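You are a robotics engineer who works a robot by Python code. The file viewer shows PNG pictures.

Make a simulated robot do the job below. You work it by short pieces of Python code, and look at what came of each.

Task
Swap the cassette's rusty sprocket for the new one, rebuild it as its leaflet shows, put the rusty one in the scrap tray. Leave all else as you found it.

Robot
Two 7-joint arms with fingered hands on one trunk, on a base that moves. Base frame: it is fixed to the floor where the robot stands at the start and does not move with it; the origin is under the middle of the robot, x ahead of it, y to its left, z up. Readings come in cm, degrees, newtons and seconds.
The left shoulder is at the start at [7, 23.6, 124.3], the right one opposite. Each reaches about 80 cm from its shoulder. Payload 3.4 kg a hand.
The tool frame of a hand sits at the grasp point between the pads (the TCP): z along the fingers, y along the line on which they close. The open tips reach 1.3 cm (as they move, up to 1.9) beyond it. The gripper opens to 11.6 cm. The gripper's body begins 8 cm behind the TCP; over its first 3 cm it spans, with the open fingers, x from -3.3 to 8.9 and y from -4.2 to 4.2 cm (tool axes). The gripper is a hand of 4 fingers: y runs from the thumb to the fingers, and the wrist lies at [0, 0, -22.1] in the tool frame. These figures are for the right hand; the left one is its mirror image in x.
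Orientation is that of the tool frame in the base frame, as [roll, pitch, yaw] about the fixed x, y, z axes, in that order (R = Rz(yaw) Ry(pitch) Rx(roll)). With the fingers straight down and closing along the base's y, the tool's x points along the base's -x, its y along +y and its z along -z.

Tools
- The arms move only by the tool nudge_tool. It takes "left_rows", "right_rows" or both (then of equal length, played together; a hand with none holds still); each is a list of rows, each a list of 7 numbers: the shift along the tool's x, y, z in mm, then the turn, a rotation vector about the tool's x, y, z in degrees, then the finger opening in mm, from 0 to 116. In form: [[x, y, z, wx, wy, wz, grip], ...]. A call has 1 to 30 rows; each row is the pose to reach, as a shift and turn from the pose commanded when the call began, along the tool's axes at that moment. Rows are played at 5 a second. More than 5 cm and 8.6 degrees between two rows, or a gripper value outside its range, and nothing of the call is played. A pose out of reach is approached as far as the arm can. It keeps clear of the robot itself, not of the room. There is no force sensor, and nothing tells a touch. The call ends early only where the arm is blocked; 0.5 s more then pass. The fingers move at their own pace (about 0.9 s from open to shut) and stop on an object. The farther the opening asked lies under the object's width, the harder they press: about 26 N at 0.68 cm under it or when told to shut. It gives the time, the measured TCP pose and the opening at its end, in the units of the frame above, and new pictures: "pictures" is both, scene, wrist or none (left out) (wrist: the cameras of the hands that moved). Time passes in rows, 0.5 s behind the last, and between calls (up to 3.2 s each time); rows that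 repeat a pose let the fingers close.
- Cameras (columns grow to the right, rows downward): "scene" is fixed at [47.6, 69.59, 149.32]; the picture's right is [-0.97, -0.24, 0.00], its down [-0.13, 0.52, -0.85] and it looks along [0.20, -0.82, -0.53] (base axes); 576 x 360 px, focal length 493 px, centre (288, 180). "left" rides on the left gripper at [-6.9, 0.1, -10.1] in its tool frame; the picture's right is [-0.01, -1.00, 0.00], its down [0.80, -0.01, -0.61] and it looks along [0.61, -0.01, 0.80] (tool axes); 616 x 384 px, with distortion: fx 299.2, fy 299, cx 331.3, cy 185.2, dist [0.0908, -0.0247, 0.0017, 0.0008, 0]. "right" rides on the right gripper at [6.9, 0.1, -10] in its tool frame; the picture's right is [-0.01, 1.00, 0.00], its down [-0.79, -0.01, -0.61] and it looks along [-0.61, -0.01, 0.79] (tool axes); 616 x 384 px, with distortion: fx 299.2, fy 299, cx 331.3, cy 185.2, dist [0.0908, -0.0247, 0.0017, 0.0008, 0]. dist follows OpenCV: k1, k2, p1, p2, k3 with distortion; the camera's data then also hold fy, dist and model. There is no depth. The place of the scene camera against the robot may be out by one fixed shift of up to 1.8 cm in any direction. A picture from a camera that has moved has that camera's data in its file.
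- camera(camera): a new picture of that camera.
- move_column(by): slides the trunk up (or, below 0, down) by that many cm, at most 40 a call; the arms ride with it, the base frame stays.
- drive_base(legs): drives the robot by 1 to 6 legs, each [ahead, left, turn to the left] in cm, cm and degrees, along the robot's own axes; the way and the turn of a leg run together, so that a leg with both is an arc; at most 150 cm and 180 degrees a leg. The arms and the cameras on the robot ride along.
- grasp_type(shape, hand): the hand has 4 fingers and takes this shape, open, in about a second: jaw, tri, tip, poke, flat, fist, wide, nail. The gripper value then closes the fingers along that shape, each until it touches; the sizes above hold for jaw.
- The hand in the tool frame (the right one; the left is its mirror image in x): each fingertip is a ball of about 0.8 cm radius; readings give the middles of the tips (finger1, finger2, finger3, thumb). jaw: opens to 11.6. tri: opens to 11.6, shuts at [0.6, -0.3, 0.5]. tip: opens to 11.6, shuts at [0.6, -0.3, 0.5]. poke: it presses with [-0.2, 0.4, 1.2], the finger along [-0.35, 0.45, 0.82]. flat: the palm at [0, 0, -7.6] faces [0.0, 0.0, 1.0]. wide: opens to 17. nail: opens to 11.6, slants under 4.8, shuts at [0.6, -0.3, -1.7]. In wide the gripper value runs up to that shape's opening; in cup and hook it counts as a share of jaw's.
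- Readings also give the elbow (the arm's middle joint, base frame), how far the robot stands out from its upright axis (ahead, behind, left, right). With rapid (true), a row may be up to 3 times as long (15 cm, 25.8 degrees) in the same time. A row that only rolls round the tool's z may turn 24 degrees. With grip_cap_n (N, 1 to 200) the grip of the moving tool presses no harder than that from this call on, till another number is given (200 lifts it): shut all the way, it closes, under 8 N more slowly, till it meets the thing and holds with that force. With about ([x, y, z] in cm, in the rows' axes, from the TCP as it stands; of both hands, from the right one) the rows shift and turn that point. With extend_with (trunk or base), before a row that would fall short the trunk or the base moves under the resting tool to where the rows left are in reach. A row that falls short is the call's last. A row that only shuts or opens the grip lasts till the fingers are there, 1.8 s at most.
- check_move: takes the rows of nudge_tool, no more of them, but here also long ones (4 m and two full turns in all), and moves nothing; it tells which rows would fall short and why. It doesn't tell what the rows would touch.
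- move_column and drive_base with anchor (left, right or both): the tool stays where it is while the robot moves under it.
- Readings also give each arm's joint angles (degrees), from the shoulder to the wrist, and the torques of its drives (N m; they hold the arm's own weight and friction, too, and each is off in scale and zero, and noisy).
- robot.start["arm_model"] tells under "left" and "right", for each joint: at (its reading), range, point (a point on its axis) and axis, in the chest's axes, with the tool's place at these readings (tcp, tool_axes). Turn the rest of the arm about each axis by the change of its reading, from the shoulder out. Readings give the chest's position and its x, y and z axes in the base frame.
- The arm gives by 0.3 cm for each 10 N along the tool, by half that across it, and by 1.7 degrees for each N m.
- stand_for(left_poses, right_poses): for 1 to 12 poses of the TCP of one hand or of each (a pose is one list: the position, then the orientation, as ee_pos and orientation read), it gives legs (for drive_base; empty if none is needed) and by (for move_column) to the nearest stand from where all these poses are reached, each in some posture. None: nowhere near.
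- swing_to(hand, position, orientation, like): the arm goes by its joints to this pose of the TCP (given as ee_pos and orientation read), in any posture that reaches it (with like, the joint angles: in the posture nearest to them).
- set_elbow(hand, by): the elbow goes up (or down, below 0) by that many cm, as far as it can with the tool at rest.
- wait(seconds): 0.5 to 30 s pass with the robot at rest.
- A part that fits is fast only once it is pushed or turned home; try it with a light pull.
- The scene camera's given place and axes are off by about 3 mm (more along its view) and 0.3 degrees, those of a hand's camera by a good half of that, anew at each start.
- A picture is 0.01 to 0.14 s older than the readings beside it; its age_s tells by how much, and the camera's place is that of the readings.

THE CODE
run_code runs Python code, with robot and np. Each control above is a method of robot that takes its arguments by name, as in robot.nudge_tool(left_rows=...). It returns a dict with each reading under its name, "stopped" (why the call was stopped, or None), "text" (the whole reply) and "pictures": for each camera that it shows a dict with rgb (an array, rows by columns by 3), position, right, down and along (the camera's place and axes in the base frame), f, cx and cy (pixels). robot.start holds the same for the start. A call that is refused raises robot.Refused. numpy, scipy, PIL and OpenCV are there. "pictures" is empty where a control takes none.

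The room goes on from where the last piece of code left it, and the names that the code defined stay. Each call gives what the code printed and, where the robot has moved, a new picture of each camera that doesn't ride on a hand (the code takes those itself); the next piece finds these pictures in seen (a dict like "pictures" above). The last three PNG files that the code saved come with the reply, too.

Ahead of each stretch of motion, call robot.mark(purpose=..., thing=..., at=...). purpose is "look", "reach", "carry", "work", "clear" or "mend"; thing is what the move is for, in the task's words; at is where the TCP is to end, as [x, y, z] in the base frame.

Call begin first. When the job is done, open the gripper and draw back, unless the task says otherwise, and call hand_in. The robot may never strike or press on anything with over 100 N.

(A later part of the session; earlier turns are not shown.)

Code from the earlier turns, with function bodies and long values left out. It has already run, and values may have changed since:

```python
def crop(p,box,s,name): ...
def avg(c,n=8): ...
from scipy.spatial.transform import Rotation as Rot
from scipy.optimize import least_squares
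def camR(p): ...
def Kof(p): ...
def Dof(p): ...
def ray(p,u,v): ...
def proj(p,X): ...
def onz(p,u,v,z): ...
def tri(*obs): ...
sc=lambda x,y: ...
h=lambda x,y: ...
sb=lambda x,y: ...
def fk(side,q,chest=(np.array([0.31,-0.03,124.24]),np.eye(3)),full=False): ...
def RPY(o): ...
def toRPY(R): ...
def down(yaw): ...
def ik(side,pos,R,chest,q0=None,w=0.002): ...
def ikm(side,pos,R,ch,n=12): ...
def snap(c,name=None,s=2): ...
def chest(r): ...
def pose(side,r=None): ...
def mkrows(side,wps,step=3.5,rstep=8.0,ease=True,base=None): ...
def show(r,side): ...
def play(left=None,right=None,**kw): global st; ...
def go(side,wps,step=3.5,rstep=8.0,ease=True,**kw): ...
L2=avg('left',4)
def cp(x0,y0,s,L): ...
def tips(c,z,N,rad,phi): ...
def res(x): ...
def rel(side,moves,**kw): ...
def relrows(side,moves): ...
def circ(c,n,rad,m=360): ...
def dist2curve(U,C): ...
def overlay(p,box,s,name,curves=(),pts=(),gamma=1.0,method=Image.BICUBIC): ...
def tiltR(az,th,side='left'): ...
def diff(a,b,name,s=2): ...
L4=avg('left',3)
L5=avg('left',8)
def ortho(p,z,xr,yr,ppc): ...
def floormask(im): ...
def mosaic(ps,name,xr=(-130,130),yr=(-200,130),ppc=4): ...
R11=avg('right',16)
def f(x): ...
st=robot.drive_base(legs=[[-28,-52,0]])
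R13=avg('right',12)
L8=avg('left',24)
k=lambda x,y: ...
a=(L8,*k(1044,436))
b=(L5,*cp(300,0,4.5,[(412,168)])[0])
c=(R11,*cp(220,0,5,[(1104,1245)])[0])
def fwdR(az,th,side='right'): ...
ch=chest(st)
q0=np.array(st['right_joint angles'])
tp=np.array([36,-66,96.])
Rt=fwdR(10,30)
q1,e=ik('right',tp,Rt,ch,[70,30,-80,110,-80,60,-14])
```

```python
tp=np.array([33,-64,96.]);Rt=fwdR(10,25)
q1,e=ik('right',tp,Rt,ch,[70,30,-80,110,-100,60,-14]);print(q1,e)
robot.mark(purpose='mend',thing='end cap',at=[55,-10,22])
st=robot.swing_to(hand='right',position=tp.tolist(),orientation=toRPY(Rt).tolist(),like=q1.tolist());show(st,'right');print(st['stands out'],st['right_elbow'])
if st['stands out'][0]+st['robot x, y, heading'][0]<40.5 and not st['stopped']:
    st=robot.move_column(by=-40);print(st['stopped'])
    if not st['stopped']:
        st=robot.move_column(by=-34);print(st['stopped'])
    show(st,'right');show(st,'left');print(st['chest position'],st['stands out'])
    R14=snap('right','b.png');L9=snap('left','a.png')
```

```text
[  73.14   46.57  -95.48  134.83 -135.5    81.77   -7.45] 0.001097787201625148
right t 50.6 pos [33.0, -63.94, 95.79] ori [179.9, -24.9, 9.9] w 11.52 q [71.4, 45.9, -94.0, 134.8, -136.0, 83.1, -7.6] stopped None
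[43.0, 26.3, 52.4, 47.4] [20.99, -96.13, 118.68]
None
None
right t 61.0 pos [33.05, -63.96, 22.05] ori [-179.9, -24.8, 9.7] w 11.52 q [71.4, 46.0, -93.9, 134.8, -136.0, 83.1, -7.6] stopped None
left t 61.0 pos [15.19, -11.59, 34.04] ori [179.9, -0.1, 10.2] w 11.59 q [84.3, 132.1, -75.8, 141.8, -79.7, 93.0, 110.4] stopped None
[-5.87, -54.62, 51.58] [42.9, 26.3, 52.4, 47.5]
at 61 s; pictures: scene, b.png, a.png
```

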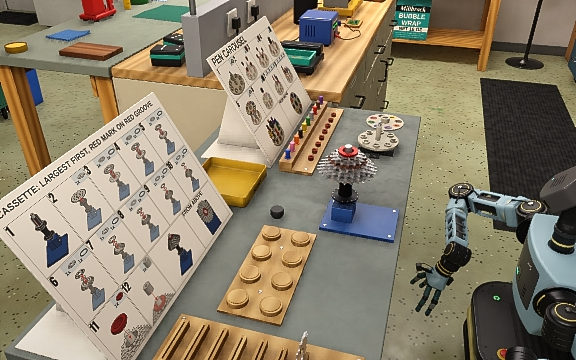

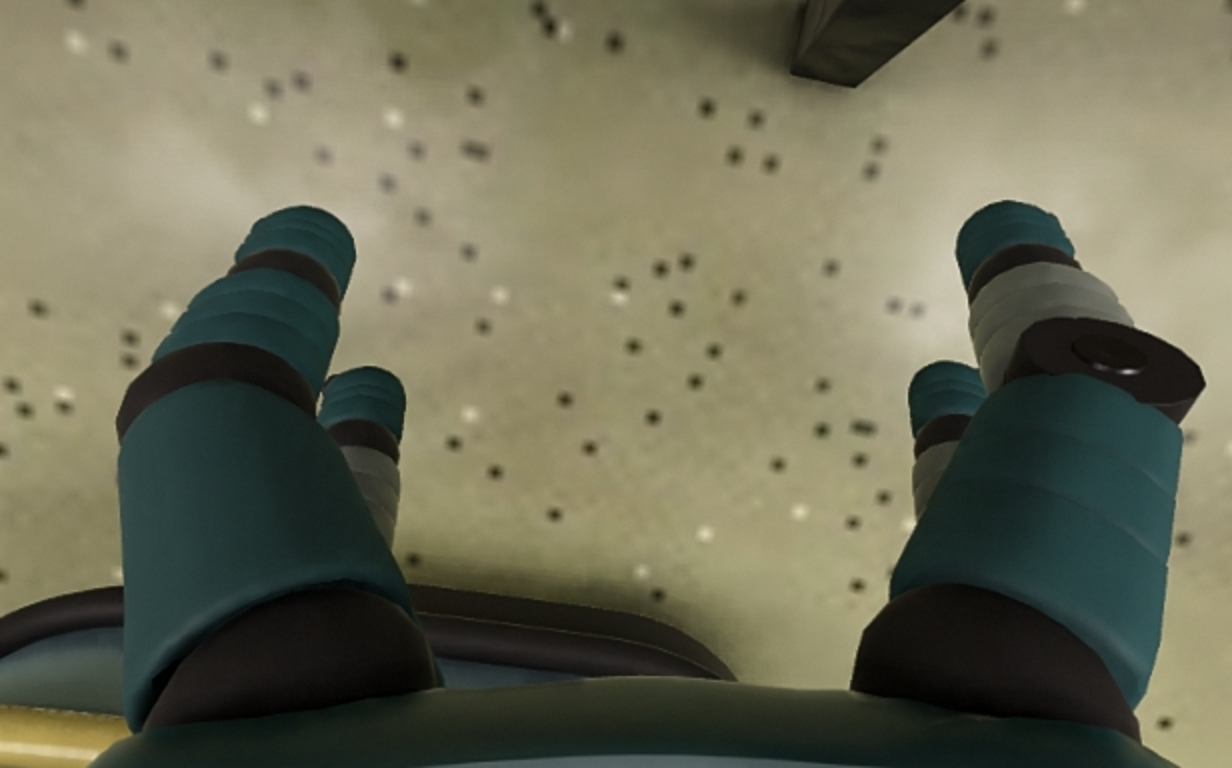

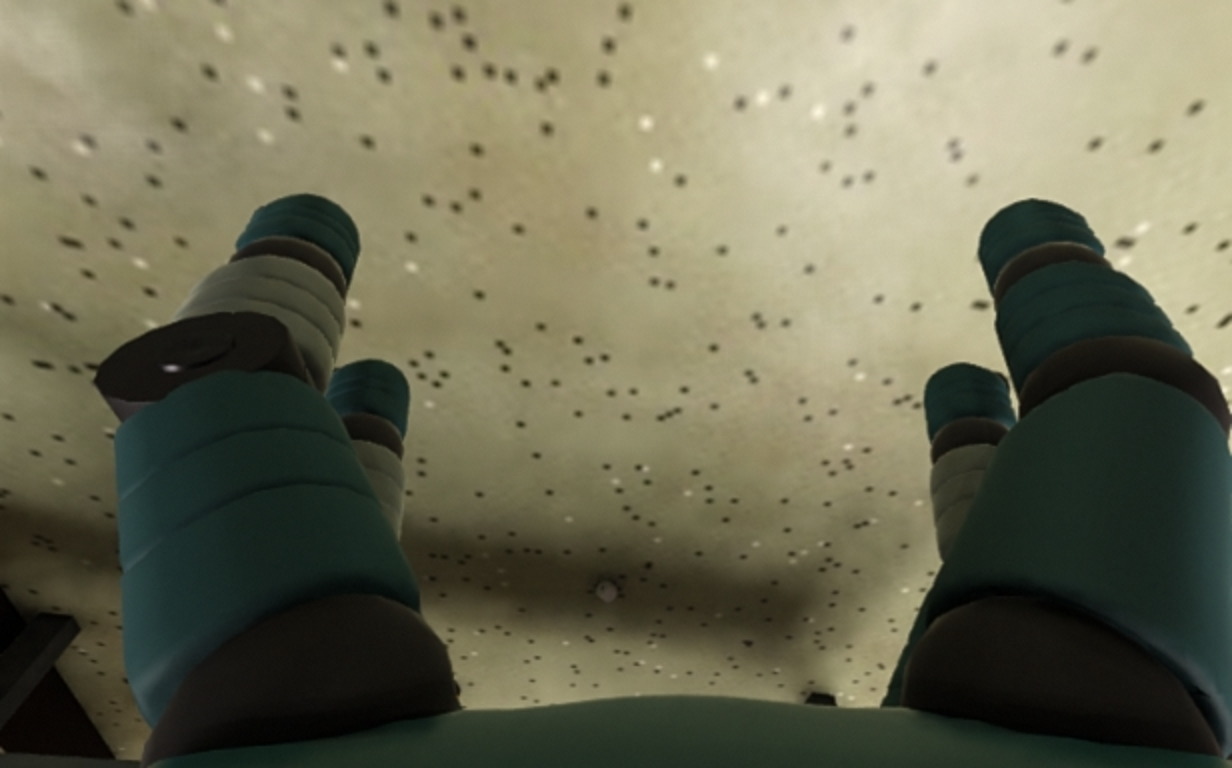

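```python
L9=avg('left',16);overlay(L9,(283,275,323,315),24,'c.png',gamma=.5)
print(onz(L9,*h(607,590),1.0),tri((L9,*h(607,590)),(L8,*k(790,365))))
st=robot.drive_base(legs=[[5,30,0],[18,22.6,0]]);print(st['robot x, y, heading'],st['stopped']);show(st,'left');show(st,'right');print(st['chest position'])
L10=snap('left','a.png')
```

```text
std 4.911741708638748
[75.33 -7.29  1.  ] (array([76.11, -7.44,  0.52]), [0.22, 0.22])
[17.09, -1.63, -0.0] None
left t 64.7 pos [37.93, 41.08, 33.85] ori [179.9, -0.1, 10.2] w 11.59 q [84.4, 132.2, -75.8, 141.9, -79.7, 93.0, 110.4] stopped None
right t 64.7 pos [55.82, -11.17, 22.01] ori [-179.9, -24.8, 9.7] w 11.52 q [71.4, 46.0, -93.9, 134.8, -136.1, 83.0, -7.5] stopped None
[16.93, -2.0, 51.8]
at 65 s; pictures: scene, c.png, a.png
```

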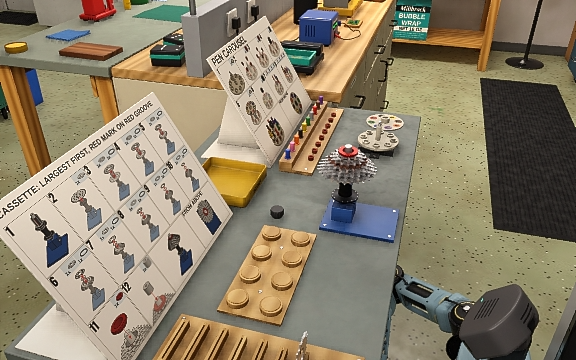

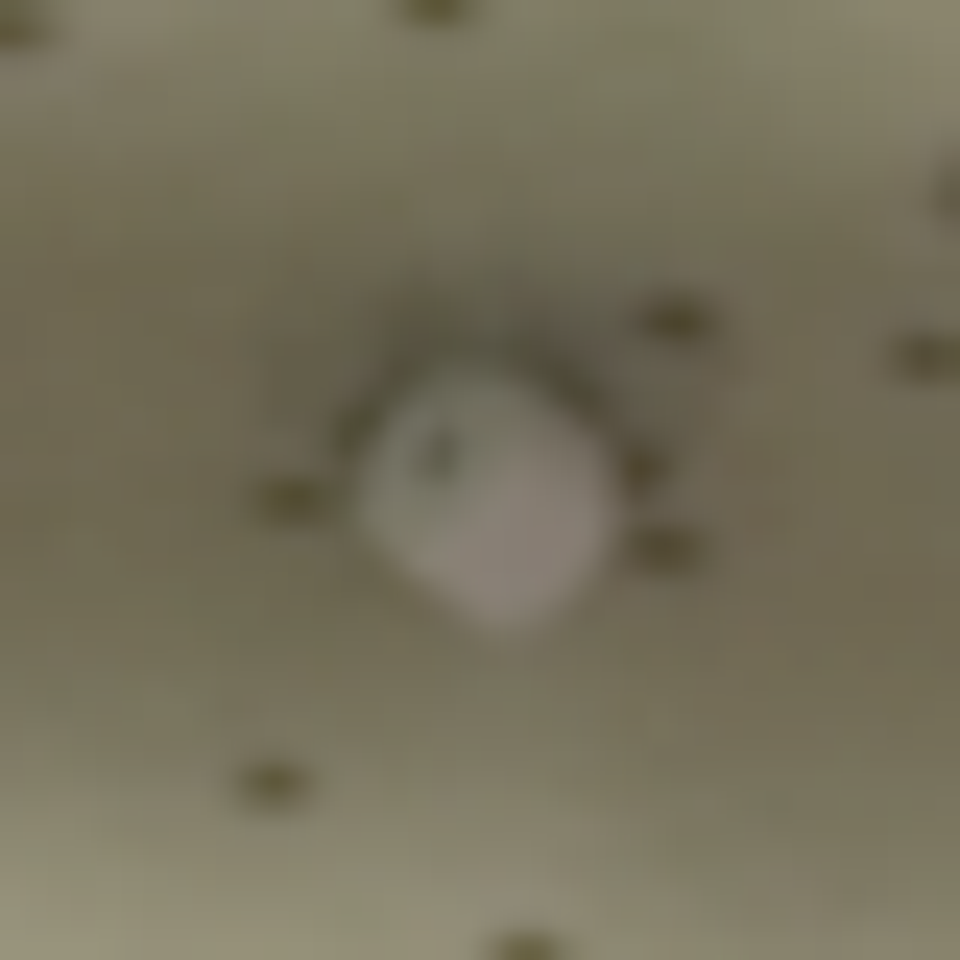

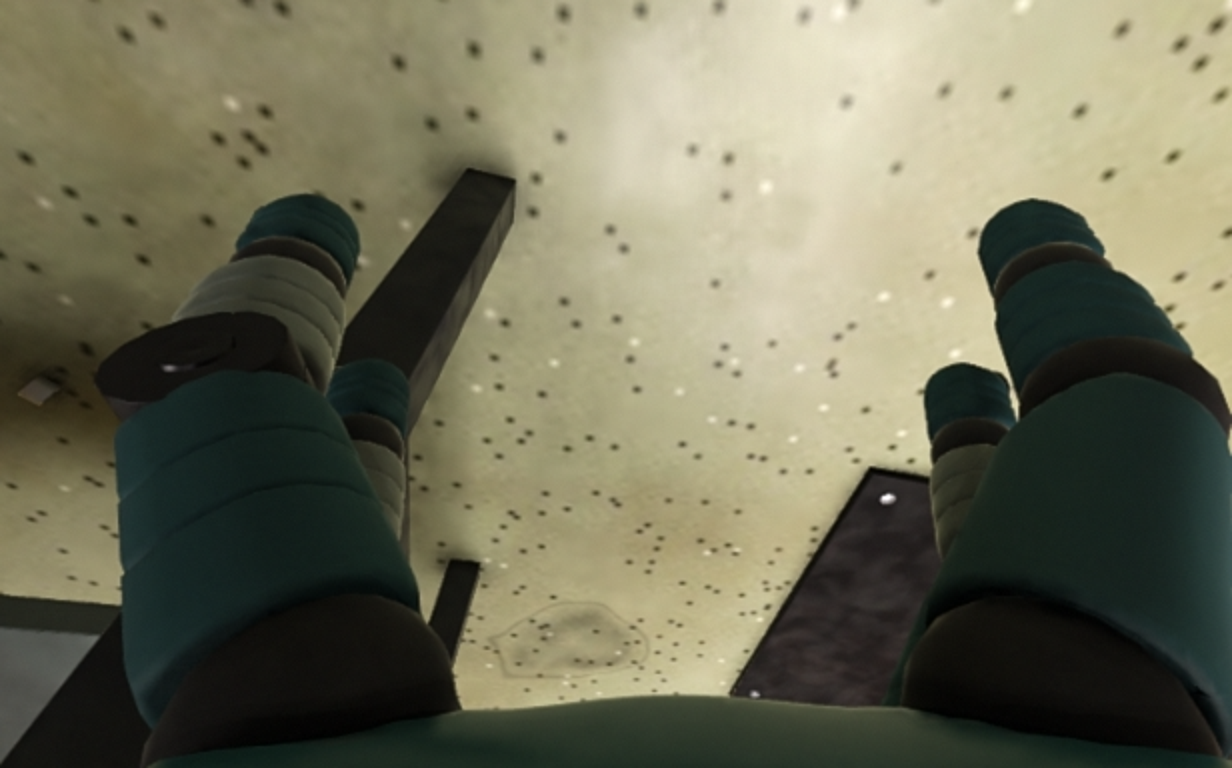

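```python
cap=np.array([75.6,-7.4,1.03]);Rg=fwdR(38,65)
tcp=cap-Rg@np.array([-1.9,0,0.5]);pre=tcp-Rg[:,2]*3+[0,0,1.5];print(tcp,pre)
ch=chest(st);q=np.array(st['right_joint angles'])
wps=[([60,-14,11],fwdR(25,50),60),(pre,Rg,40)]
rr=mkrows('right',wps,step=3);p0,R0_=pose('right')
for row in rr:
    p=p0+R0_@np.array(row[:3])/10;R=R0_@Rot.from_rotvec(np.radians(row[3:6])).as_matrix()
    q,e=ik('right',p,R,ch,q);_,_,pts=fk('right',q,ch,True);print(p,'cam',p+R@[8.9,0,-10],'wr',pts[5],'elb',pts[3],q.round(),round(e,2))
print(robot.check_move(right_rows=rr)['text'])
```

```text
[75.88 -7.18  2.96] [73.73 -8.86  5.73]
[ 56.3  -11.49  20.75] cam [ 59.49 -10.94  33.74] wr [ 46.23 -13.68  40.36] elb [ 42.91 -43.7   44.48] [  70.   48.  -96.  134. -142.   79.   -9.] 0.0
[ 57.25 -12.14  18.23] cam [ 59.15 -11.83  31.48] wr [ 45.52 -15.55  36.71] elb [ 41.25 -44.94  43.57] [  66.   51. -101.  133. -155.   71.   -9.] 0.0
[ 58.21 -12.79  15.72] cam [ 58.82 -12.8   29.09] wr [ 45.98 -17.04  33.78] elb [ 44.29 -43.45  48.9 ] [  86.   46. -126.  130. -161.   58.    5.] 1.01
[ 59.17 -13.43  13.2 ] cam [ 58.5  -13.84  26.56] wr [ 45.19 -22.29  28.14] elb [ 15.25 -27.52  25.78] [ -24.    5.   -8.  124. -161.   56. -108.] 2.17
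[ 60.31 -13.88  10.88] cam [ 58.49 -14.75  24.12] wr [ 44.87 -21.28  24.94] elb [ 14.91 -16.28  27.48] [ -26.  -20.    2.  119. -161.   52. -139.] 0.1
[ 62.75 -12.97   9.95] cam [ 60.45 -14.24  23.07] wr [ 47.1  -21.21  23.28] elb [ 17.03 -17.35  26.45] [ -21.  -18.    3.  112. -157.   49. -141.] 0.0
[ 65.19 -12.06   9.01] cam [ 62.43 -13.75  22.  ] wr [ 49.37 -21.24  21.5 ] elb [ 19.29 -18.55  25.61] [ -16.  -15.    3.  104. -151.   47. -145.] 0.0
[ 67.63 -11.14   8.07] cam [ 64.43 -13.27  20.9 ] wr [ 51.72 -21.26  19.7 ] elb [ 21.75 -19.72  25.04] [ -10.  -13.    3.   96. -144.   43. -149.] 0.0
[ 70.07 -10.23   7.14] cam [ 66.46 -12.8   19.77] wr [ 54.14 -21.26  17.87] elb [ 24.46 -20.76  24.78] [  -5.  -10.    3.   87. -136.   40. -155.] 0.0
[72.51 -9.32  6.2 ] cam [ 68.52 -12.35  18.61] wr [ 56.64 -21.23  16.03] elb [ 27.48 -21.46  24.92] [   2.   -9.    3.   77. -127.   38. -164.] 0.0
[73.73 -8.86  5.73] cam [ 69.56 -12.12  18.02] wr [ 57.91 -21.21  15.1 ] elb [ 29.14 -22.21  25.1 ] [   5.   -7.    1.   71. -121.   36. -169.] 0.0
right hand would fall short: row 3, 4, 5, 6, 7, 8, 9, 10, 11 (row 3: joint 5 at its end (1 is at the shoulder); short by 0.7 cm and 2.0 degrees; another posture of the arm reaches the last pose; with extend_with the robot looks for a place from which the rows are in reach)
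right fingertips at the last pose, as now bent (base frame): [[78.7, -13.5, 7.3], [77.5, -14.4, 3.8], [69.4, -4.0, 3.8], [70.6, -3.0, 7.2]]
at 65 s; pictures: scene
```

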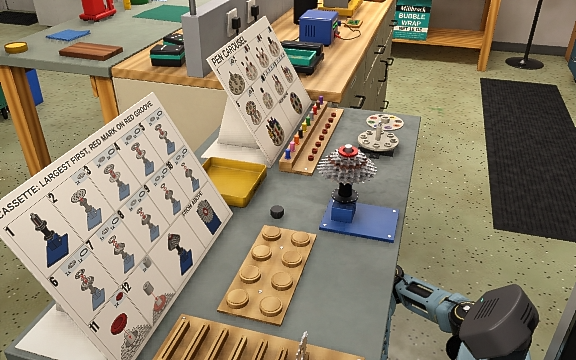

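```python
q0=np.array(st['right_joint angles'])
stage=np.array([62,-16,9.])
for P_ in [stage,pre,tcp]:
    for seed in [[50,30,-80,90,-40,-35,-60],[40,25,-60,90,-10,-35,-90],[70,20,-120,90,-60,-35,-40]]:
        q,e=ik('right',P_,Rg,ch,seed);_,_,pts=fk('right',q,ch,True);print(P_,q.round(),round(e,2),'elb',pts[3],'wr',pts[5])
q1,e=ik('right',stage,Rg,ch,[50,30,-80,90,-40,-35,-60])
for s in np.linspace(0,1,11):
    p,Rr,pts=fk('right',q0+(q1-q0)*s,ch,True);print(round(s,2),p,Rr[:,2],'cam',p+Rr@[8.9,0,-10],'elb',pts[3],'wr',pts[5])
```

```text
[ 62. -16.   9.] [  51.   57. -112.  103.  -70.  -30. -137.] 0.0 elb [ 36.44 -46.98  40.43] wr [ 46.17 -28.35  18.36]
[ 62. -16.   9.] [  34.   59.  -90.  103.  -71.  -22. -143.] 0.0 elb [ 32.96 -47.41  38.14] wr [ 46.17 -28.35  18.36]
[ 62. -16.   9.] [  75.   45. -144.  103.  -63.  -46. -125.] 0.0 elb [ 42.93 -43.69  44.49] wr [ 46.17 -28.35  18.36]
[73.73 -8.86  5.73] [  58.   30. -116.   71.  -68.  -26. -120.] 0.0 elb [ 44.4  -36.66  37.62] wr [ 57.91 -21.21  15.09]
[73.73 -8.86  5.73] [  48.   32.  -99.   71.  -74.  -18. -127.] 0.0 elb [ 41.89 -37.6   35.18] wr [ 57.9  -21.21  15.09]
[73.73 -8.86  5.73] [  72.   19. -144.   71.  -56.  -39. -107.] 0.0 elb [ 48.25 -32.56  41.68] wr [ 57.91 -21.21  15.09]
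[75.88 -7.18  2.96] [  55.   20. -116.   54.  -80.  -25. -105.] 0.0 elb [ 44.78 -32.14  35.49] wr [ 60.05 -19.54  12.32]
[75.88 -7.18  2.96] [  53.   20. -113.   54.  -82.  -24. -106.] 0.0 elb [ 44.4  -32.37  35.11] wr [ 60.04 -19.53  12.32]
[75.88 -7.18  2.96] [  65.   12. -141.   54.  -63.  -35.  -98.] 0.0 elb [ 47.27 -29.32  38.2 ] wr [ 60.05 -19.54  12.32]
0.0 [ 55.58 -11.17  22.28] [ 0.42  0.07 -0.91] cam [ 59.36 -10.55  35.1 ] elb [ 43.69 -43.06  45.01] wr [ 46.34 -12.81  42.34]
0.1 [53.18 -9.1  19.14] [ 0.26  0.2  -0.94] cam [58.55 -8.34 31.38] elb [ 43.08 -43.48  44.36] wr [ 47.41 -13.62  40.05]
0.2 [51.03 -7.06 17.  ] [ 0.12  0.34 -0.93] cam [57.43 -6.6  28.75] elb [ 42.43 -43.89  43.74] wr [ 48.27 -14.6   37.65]
0.3 [49.55 -5.18 15.73] [ 0.03  0.48 -0.88] cam [56.48 -5.49 27.18] elb [ 41.75 -44.3   43.17] wr [ 48.89 -15.77  35.17]
0.4 [49.05 -3.65 15.05] [-0.01  0.61 -0.79] cam [56.01 -5.18 26.38] elb [ 41.05 -44.7   42.65] wr [ 49.27 -17.11  32.65]
0.5 [49.67 -2.74 14.66] [ 0.01  0.72 -0.7 ] cam [56.1  -5.76 26.  ] elb [ 40.33 -45.1   42.16] wr [ 49.4  -18.62  30.11]
0.6 [51.35 -2.74 14.23] [ 0.09  0.79 -0.6 ] cam [56.6  -7.26 25.68] elb [ 39.58 -45.49  41.72] wr [ 49.27 -20.28  27.59]
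0.7 [53.85 -3.91 13.5 ] [ 0.22  0.82 -0.52] cam [57.25 -9.58 25.15] elb [ 38.82 -45.87  41.33] wr [ 48.87 -22.1   25.12]
0.8 [56.79 -6.47 12.35] [ 0.39  0.79 -0.47] cam [ 57.76 -12.5   24.26] elb [ 38.04 -46.25  40.98] wr [ 48.22 -24.06  22.74]
0.9 [ 59.67 -10.52  10.79] [ 0.56  0.71 -0.44] cam [ 57.97 -15.8   22.97] elb [ 37.25 -46.62  40.68] wr [ 47.32 -26.15  20.47]
1.0 [ 62. -16.   9.] [ 0.71  0.56 -0.42] cam [ 57.82 -19.27  21.29] elb [ 36.44 -46.98  40.43] wr [ 46.17 -28.35  18.36]
at 65 s; pictures: none, as the robot has not moved
```

```python
robot.mark(purpose='mend',thing='end cap',at=tcp.tolist())
st=robot.swing_to(hand='right',position=stage.tolist(),orientation=toRPY(Rg).tolist(),like=[55,54,-118,103,-68,-33,-134]);show(st,'right')
rr=mkrows('right',[(pre,Rg,44)],step=3)
t=robot.check_move(right_rows=rr)['text'];print(t)
if 'short' not in t and not st['stopped']:
    play(right=rr)
    R15=avg('right',16);overlay(R15,(0,0,616,384),2,'a.png',gamma=.6)
```

```text
right t 67.5 pos [62.1, -16.0, 8.92] ori [-179.7, -65.1, 37.9] w 11.53 q [53.9, 57.0, -114.9, 103.9, -68.8, -32.0, -136.2] stopped None
every row is in reach
right fingertips at the last pose, as now bent (base frame): [[78.6, -13.4, 7.4], [77.4, -14.3, 3.9], [69.3, -3.9, 3.8], [70.6, -2.9, 7.3]]
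right t 69.3 pos [73.71, -8.89, 5.66] ori [179.5, -65.0, 38.3] w 4.11 q [53.6, 32.0, -107.6, 72.6, -68.4, -22.7, -127.0] stopped None
std 3.408980196025081
at 69 s; pictures: scene, a.png
```

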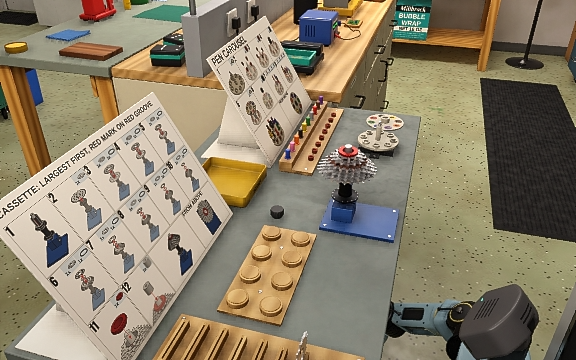

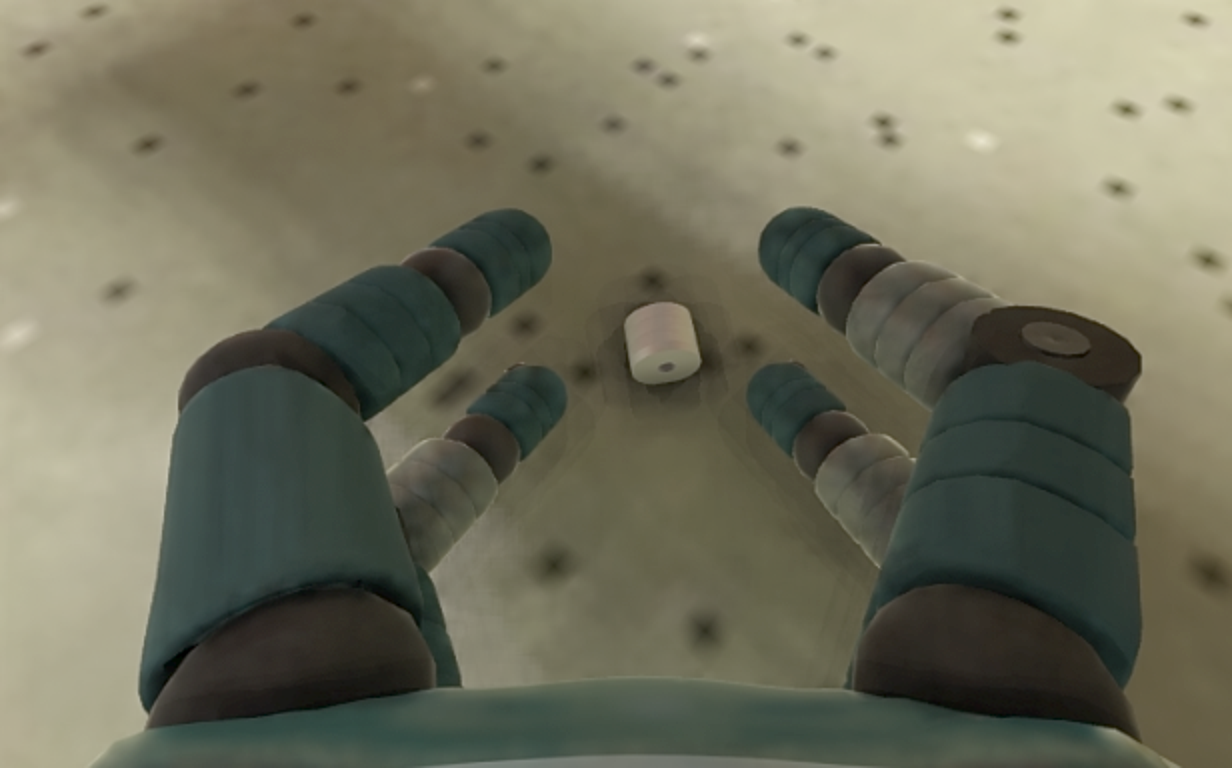

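```python
overlay(R15,(300,140,364,204),16,'a.png',gamma=.6)
```

```text
at 69 s; pictures: a.png
```

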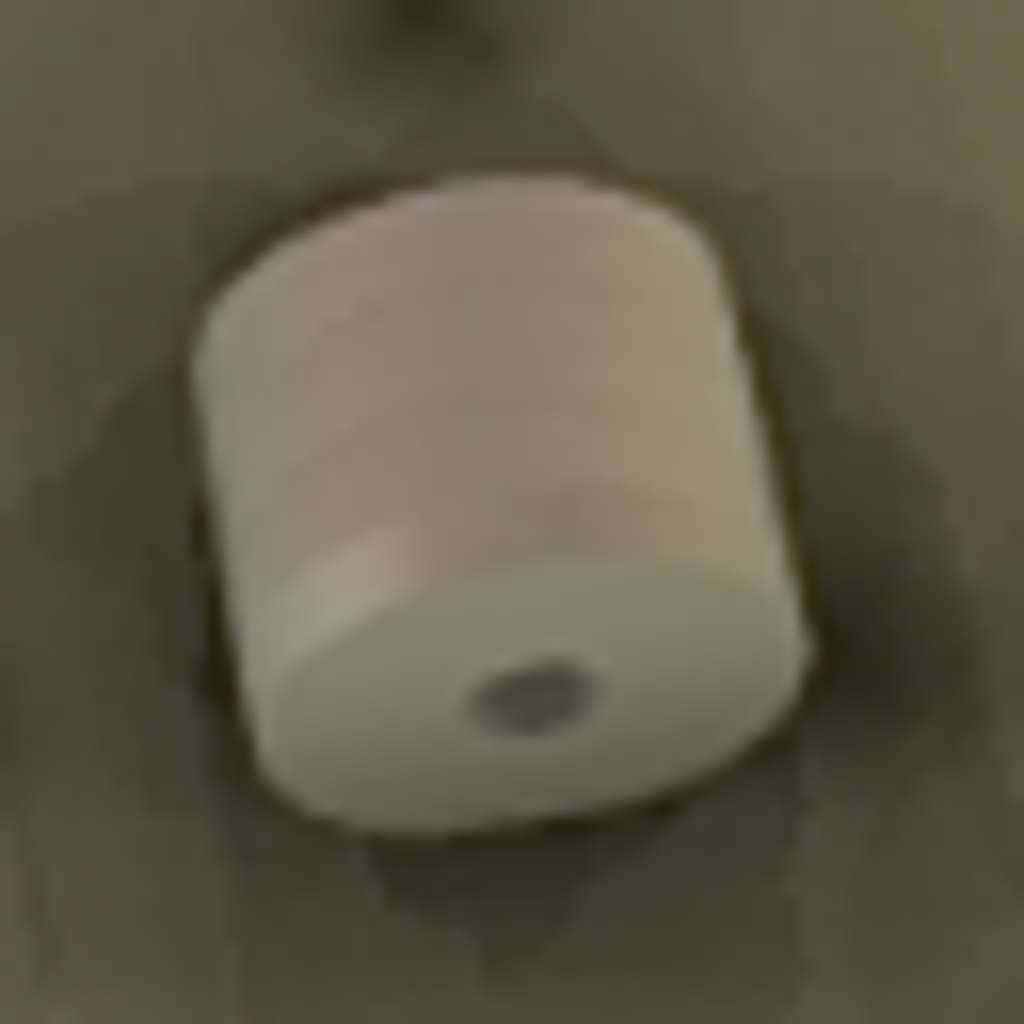

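```python
near=cp(300,140,16,[(260,745),(320,655),(420,595),(560,562),(700,568),(780,600),(808,650),(770,725),(680,785),(560,820),(420,835),(310,815)])
far=cp(300,140,16,[(200,340),(250,272),(340,215),(440,183),(540,175),(630,188),(695,225)])
def f(x):
    a=np.array([np.cos(x[3]),np.sin(x[3]),0]);c=x[:3]
    return np.r_[dist2curve(near,proj(R15,circ(c-a*x[4]/2,a+[0,0,1e-4],x[5]))),dist2curve(far,proj(R15,circ(c+a*x[4]/2,a+[0,0,1e-4],x[5]))),(x[2]-x[5])*30]
s=least_squares(f,[75.7,-7.4,1.03,.8,1.8,1.03]);print(s.x,np.degrees(s.x[3]),np.std(s.fun))
print(st['right_fingertips'])
# where the camera sees the tips, against the readings
p,R=pose('right');print([proj(R15,p+R@np.array(t))[0]*2+1 for t in st['right_fingertips']])
CAPF=s.x.copy()
```

```text
[75.65 -7.44  1.    0.83  1.61  1.  ] 47.6974778543032 0.13836997367100465
[[1.94, 2.87, 0.35], [-1.85, 2.88, 0.45], [-1.92, -2.82, 0.47], [1.96, -2.79, 0.35]]
[array([809.26, 234.98]), array([785.6 , 387.19]), array([538.63, 391.24]), array([510.73, 237.09])]
at 69 s; pictures: none, as the robot has not moved
```

```python
Rg=fwdR(47.7,65);tcp=CAPF[:3]+[0,0,.05]-Rg@np.array([-1.9,0,0.45]);print(tcp)
rr=mkrows('right',[(tcp+[-.3,-.3,1.0],Rg,38),(tcp,Rg,36)],step=1.2,rstep=4)
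t=robot.check_move(right_rows=rr)['text'];print(t)
if 'short' not in t:
    play(right=rr)
    R16=avg('right',8);p,R=pose('right');T=[p+R@np.array(t) for t in st['right_fingertips']];print(T)
    a=np.array([np.cos(CAPF[3]),np.sin(CAPF[3]),1e-4])
    overlay(R16,(230,130,430,260),6,'a.png',[circ(CAPF[:3]-a*.8,a,1),circ(CAPF[:3]+a*.8,a,1)],[T,[(T[1]+T[2])/2]],gamma=.6)
```

```text
[75.92 -7.14  2.96]
every row is in reach
right fingertips at the last pose, as now bent (base frame): [[78.7, -8.2, 4.6], [77.6, -9.4, 1.2], [73.5, -5.6, 1.2], [74.6, -4.4, 4.7]]
right t 70.9 pos [76.05, -7.03, 3.08] ori [180.0, -65.1, 48.0] w 3.57 q [57.8, 18.1, -122.3, 48.1, -106.7, -27.2, -77.5] stopped None
std 3.1628572256089784
[array([78.83, -7.87,  4.51]), array([77.69, -9.02,  1.17]), array([73.91, -5.6 ,  1.14]), array([74.97, -4.36,  4.57])]
at 71 s; pictures: scene, a.png
```

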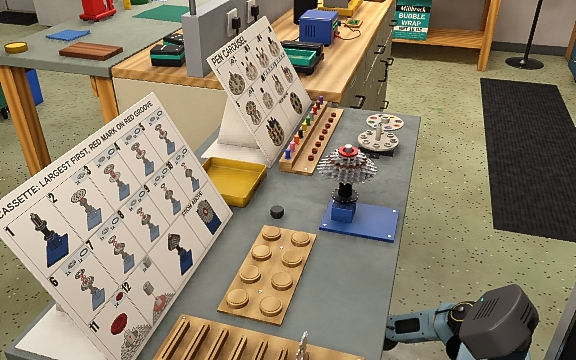

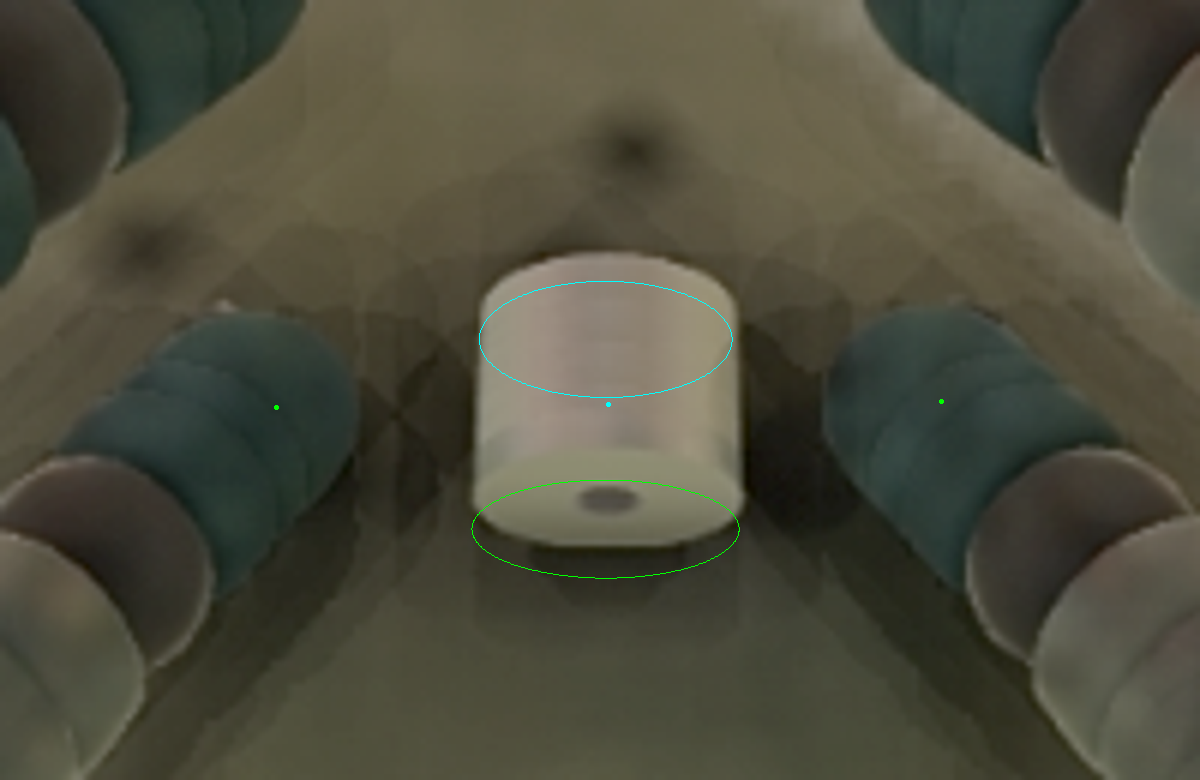

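```python
rel('right',[(0,0,0,0,0)]*4,grip_cap_n=6);print(st['right_fingertips'])
R17=avg('right',6);overlay(R17,(230,130,430,260),5,'a.png',gamma=.6)
```

```text
right t 73.1 pos [76.05, -7.02, 3.06] ori [179.9, -65.0, 47.9] w 0.3 q [57.7, 18.1, -122.2, 48.2, -106.5, -27.0, -77.7] stopped None
[[1.92, 0.72, 0.36], [-1.81, 1.57, 0.48], [-1.91, -1.53, 0.39], [1.95, -0.47, 0.38]]
std 2.4680854887027417
at 73 s; pictures: scene, a.png
```

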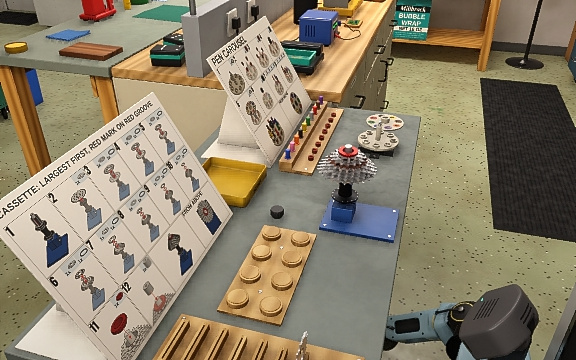

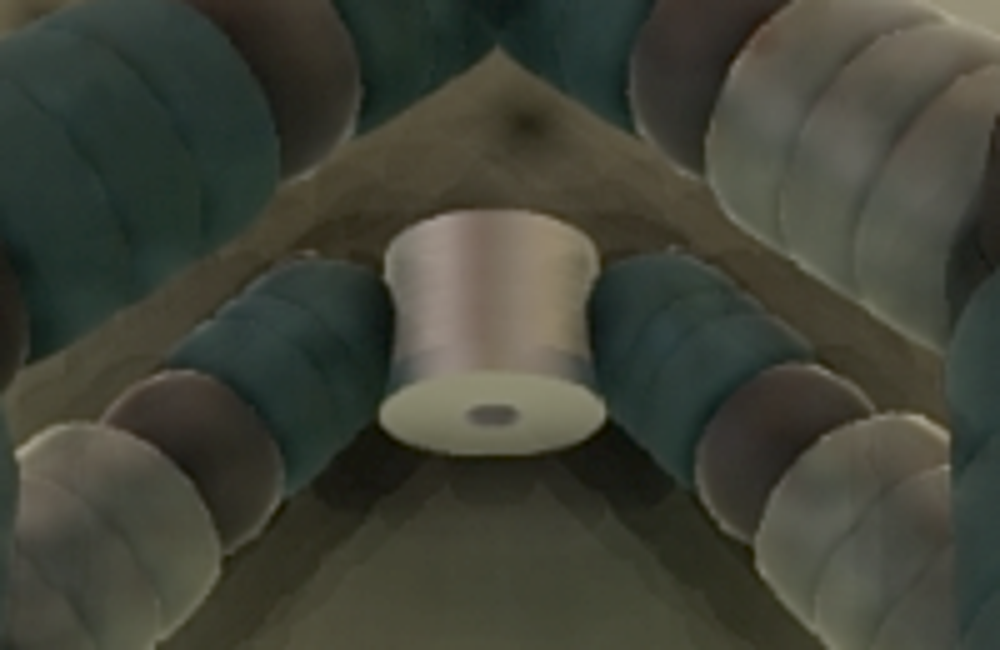

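```python
rel('right',[(-.05,-.05,.3,0,0),(-.2,-.2,.9,0,0),(-.5,-.5,1.6,0,0),(-1,-1,2.2,0,0)]);print(st['right_fingertips'])
R18=avg('right',6);overlay(R18,(230,130,430,260),5,'a.png',gamma=.6)
```

```text
right t 74.4 pos [74.86, -8.02, 5.23] ori [179.8, -64.8, 48.0] w 0.3 q [59.9, 26.4, -118.0, 61.1, -102.8, -23.1, -87.2] stopped None
[[1.92, 0.72, 0.36], [-1.81, 1.57, 0.48], [-1.91, -1.53, 0.39], [1.95, -0.47, 0.38]]
std 4.935391546020852
at 74 s; pictures: scene, a.png
```

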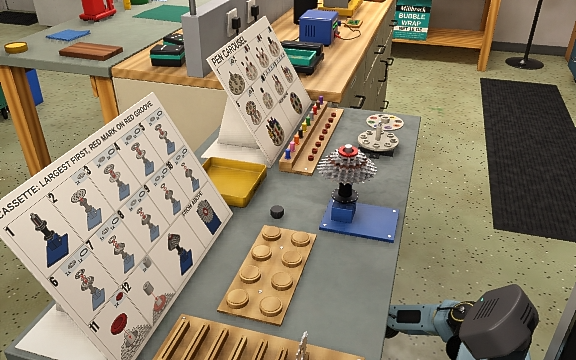

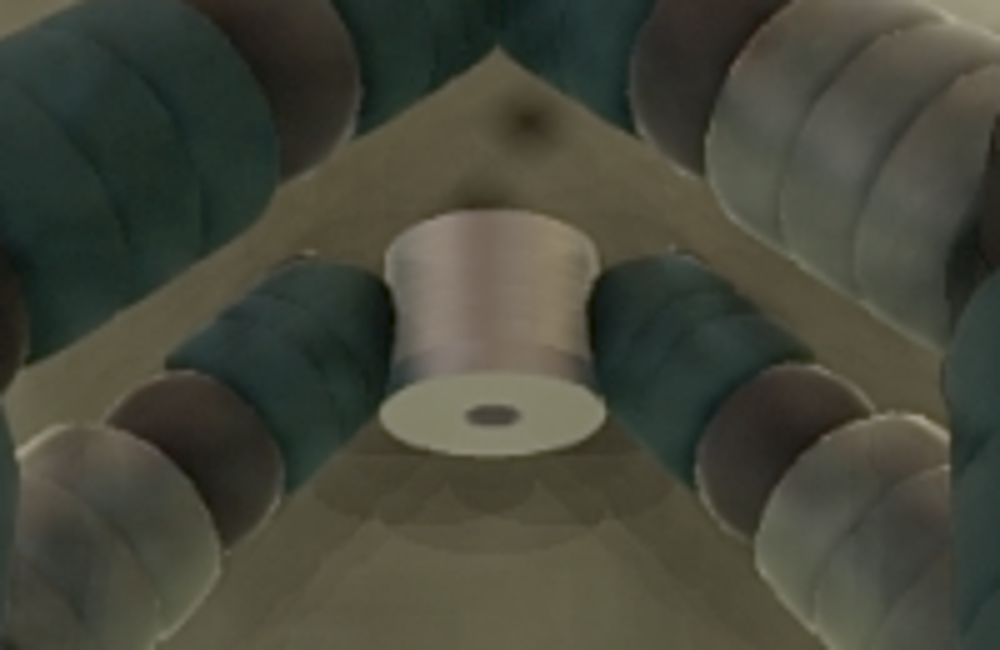

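```python
robot.mark(purpose='mend',thing='end cap',at=[52,-22,40])
go('right',[([63,-17,8],Rg,0),([58,-20,12],Rg,0)],step=2.8)
ch=chest(st);q0=np.array(st['right_joint angles'])
tp=np.array([51,-22,39.]);q1,e=ik('right',tp,down(-60),ch,[100,60,-85,130,-75,95,30]);print(q1,e)
for s in np.linspace(0,1,11):
    p,Rr,pts=fk('right',q0+(q1-q0)*s,ch,True);print(round(s,2),p,Rr[:,2],'cam',p+Rr@[8.9,0,-10],'elb',pts[3],'wr',pts[5])
```

```text
right t 76.8 pos [57.95, -20.02, 12.1] ori [-179.4, -64.9, 47.0] w 0.3 q [57.3, 71.9, -116.4, 110.5, -102.8, -23.2, -110.6] stopped None
[103.15  64.4  -84.1  131.51 -73.68  99.32  39.01] 0.00015490755194890946
0.0 [ 57.77 -20.05  12.31] [ 0.61  0.67 -0.42] cam [ 54.21 -23.98  24.61] elb [ 32.33 -50.64  44.89] wr [ 44.24 -34.89  21.68]
0.1 [ 59.69 -18.28  13.89] [ 0.54  0.68 -0.5 ] cam [ 58.76 -23.23  26.3 ] elb [ 33.27 -50.47  45.53] wr [ 47.61 -33.26  24.87]
0.2 [ 60.87 -16.71  15.93] [ 0.47  0.68 -0.57] cam [ 62.42 -22.55  27.88] elb [ 34.16 -50.3   46.3 ] wr [ 50.45 -31.69  28.49]
0.3 [ 61.32 -15.44  18.33] [ 0.39  0.67 -0.64] cam [ 64.99 -22.    29.41] elb [ 34.97 -50.12  47.17] wr [ 52.71 -30.18  32.44]
0.4 [ 61.07 -14.58  20.99] [ 0.3   0.64 -0.71] cam [ 66.41 -21.7   30.99] elb [ 35.7  -49.94  48.14] wr [ 54.34 -28.75  36.63]
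0.5 [ 60.2  -14.24  23.81] [ 0.22  0.59 -0.77] cam [ 66.68 -21.8   32.77] elb [ 36.33 -49.76  49.2 ] wr [ 55.33 -27.39  40.95]
0.6 [ 58.82 -14.51  26.72] [ 0.14  0.52 -0.84] cam [ 65.89 -22.43  34.88] elb [ 36.86 -49.58  50.34] wr [ 55.67 -26.13  45.31]
0.7 [ 57.08 -15.43  29.68] [ 0.08  0.43 -0.9 ] cam [ 64.22 -23.64  37.48] elb [ 37.26 -49.39  51.54] wr [ 55.37 -24.95  49.6 ]
0.8 [ 55.11 -17.02  32.68] [ 0.03  0.31 -0.95] cam [ 61.83 -25.39  40.68] elb [ 37.55 -49.21  52.8 ] wr [ 54.46 -23.86  53.73]
0.9 [ 53.05 -19.24  35.76] [ 0.    0.16 -0.99] cam [ 58.88 -27.5   44.54] elb [ 37.71 -49.02  54.1 ] wr [ 52.98 -22.88  57.61]
1.0 [ 51. -22.  39.] [-0.  0. -1.] cam [ 55.45 -29.71  49.  ] elb [ 37.74 -48.84  55.43] wr [ 50.99 -21.99  61.15]
at 77 s; pictures: scene
```

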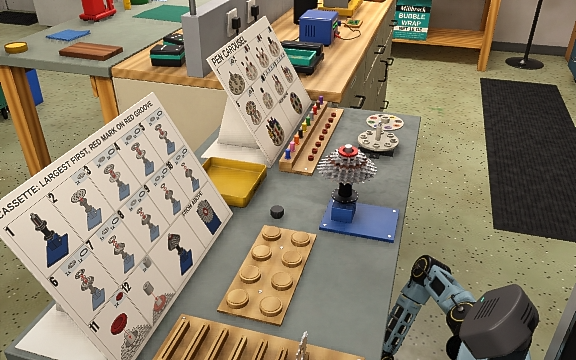

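```python
st=robot.drive_base(legs=[[-15,0,0]]);print(st['robot x, y, heading'],st['stopped'])
bx=st['robot x, y, heading'][0]
tp=np.array([bx+34,-22,39.]);ch=chest(st);q1,e=ik('right',tp,down(-70),ch,[100,60,-85,130,-75,95,30]);print(q1,e)
st=robot.swing_to(hand='right',position=tp.tolist(),orientation=toRPY(down(-70)).tolist(),like=q1.tolist());show(st,'right');print(st['stands out'],st['right_fingertips'])
R19=snap('right','a.png')
```

```text
[2.19, -2.14, 0.3] None
[103.73  64.03 -84.62 131.1  -73.55  99.18  48.94] 0.00030880977511698194
right t 81.0 pos [36.19, -21.9, 39.01] ori [-179.8, 0.1, -70.0] w 0.3 q [100.0, 64.3, -81.4, 131.9, -74.9, 99.8, 49.6] stopped None
[39.8, 26.3, 52.3, 53.3] [[1.92, 0.72, 0.36], [-1.81, 1.57, 0.48], [-1.91, -1.53, 0.39], [1.95, -0.47, 0.38]]
at 81 s; pictures: scene, a.png
```

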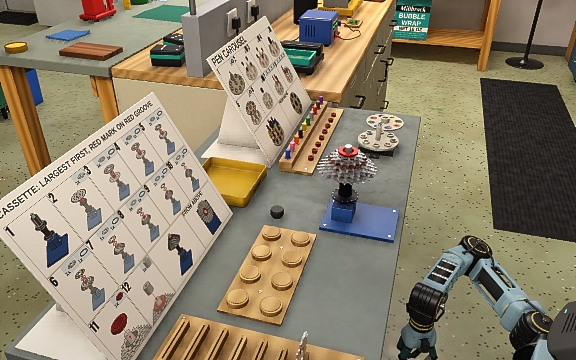

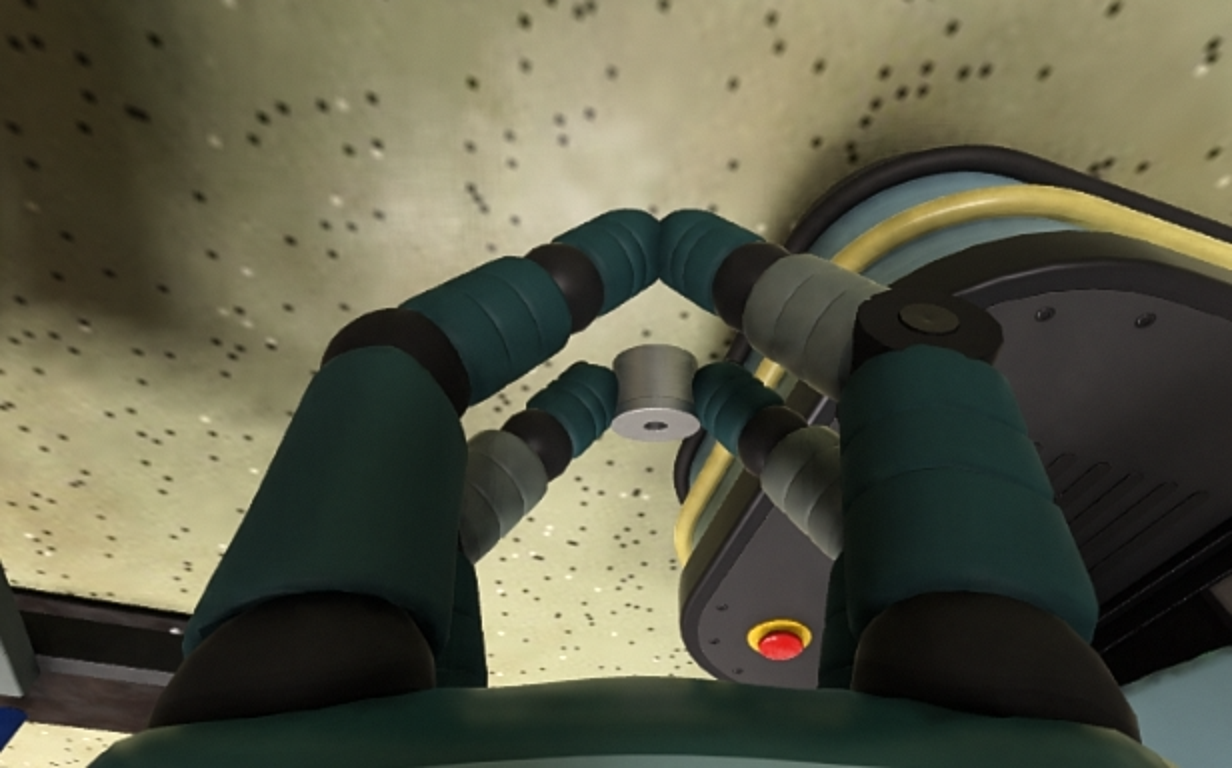

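```python
st=robot.move_column(by=40);print(st['stopped'])
if not st['stopped']:
    st=robot.move_column(by=33);print(st['stopped'])
if not st['stopped']:
    show(st,'right');show(st,'left');print(st['chest position'])
    st=robot.drive_base(legs=[[20,-1.5,-0.3]]);print(st['robot x, y, heading'],st['stopped']);show(st,'right');show(st,'left');print(st['chest position'])
    R20=avg('right',6);overlay(R20,(0,0,616,384),2,'a.png')
```

```text
None
None
right t 90.5 pos [36.36, -21.94, 111.84] ori [179.9, 0.2, -70.1] w 0.3 q [100.0, 64.1, -81.5, 131.8, -74.8, 99.8, 49.6] stopped None
left t 90.5 pos [22.96, 41.09, 106.87] ori [179.9, -0.1, 10.2] w 11.59 q [84.7, 132.0, -77.5, 142.0, -81.0, 92.3, 110.5] stopped None
[1.84, -2.06, 125.16]
[22.06, -3.63, 0.2] None
right t 92.9 pos [56.29, -23.62, 111.98] ori [-180.0, 0.1, -70.3] w 0.3 q [100.1, 63.9, -81.5, 131.6, -74.8, 100.0, 49.6] stopped None
left t 92.9 pos [43.24, 39.51, 106.88] ori [180.0, -0.1, 10.0] w 11.59 q [84.8, 132.1, -77.3, 142.0, -80.8, 92.5, 110.4] stopped None
[21.98, -3.44, 125.06]
std 6.8621342972745
at 93 s; pictures: scene, a.png
```

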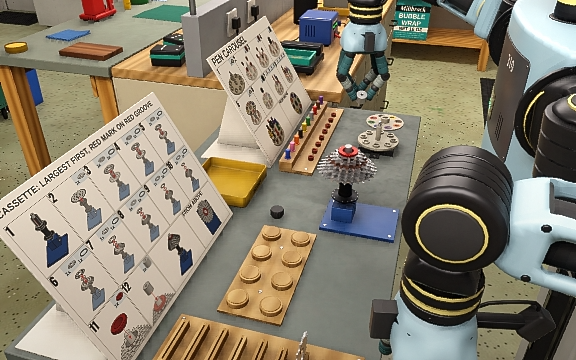

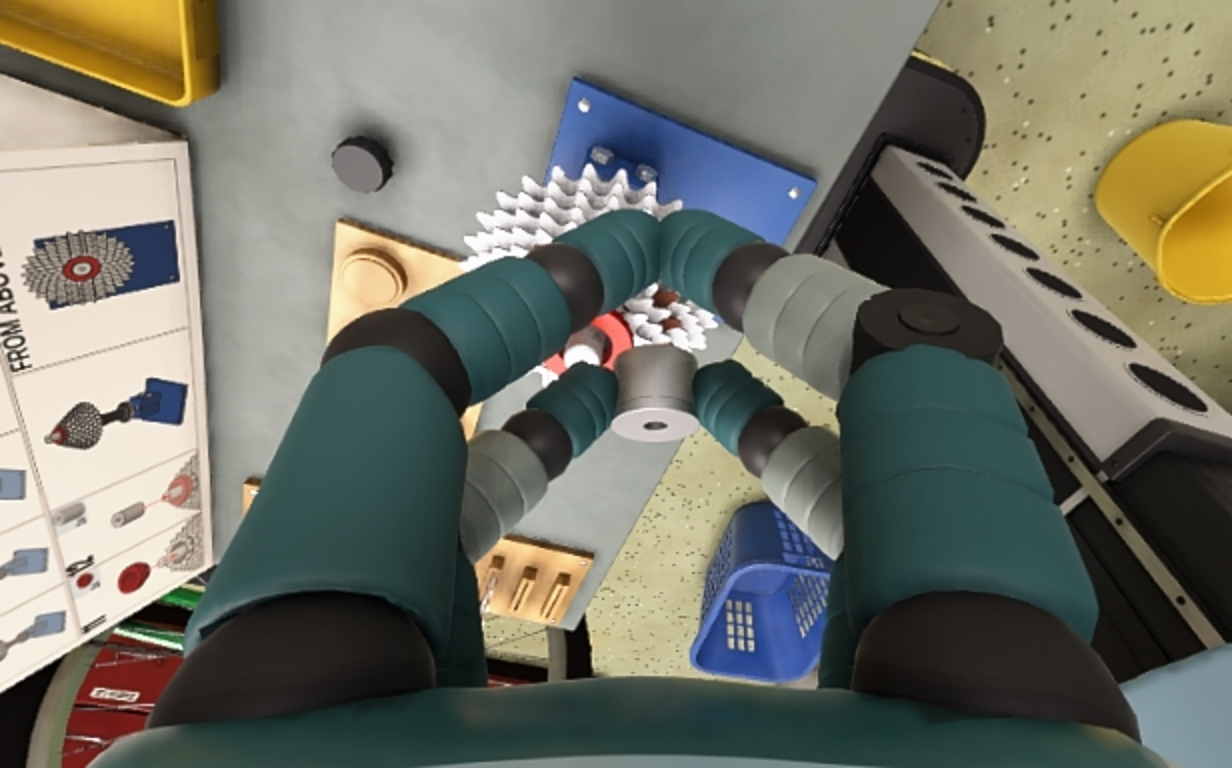

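```python
overlay(L2,(435,20,505,90),14,'a.png');overlay(L4,(435,35,505,105),14,'b.png');overlay(R20,(295,160,365,230),14,'c.png')
```

```text
at 93 s; pictures: a.png, b.png, c.png
```

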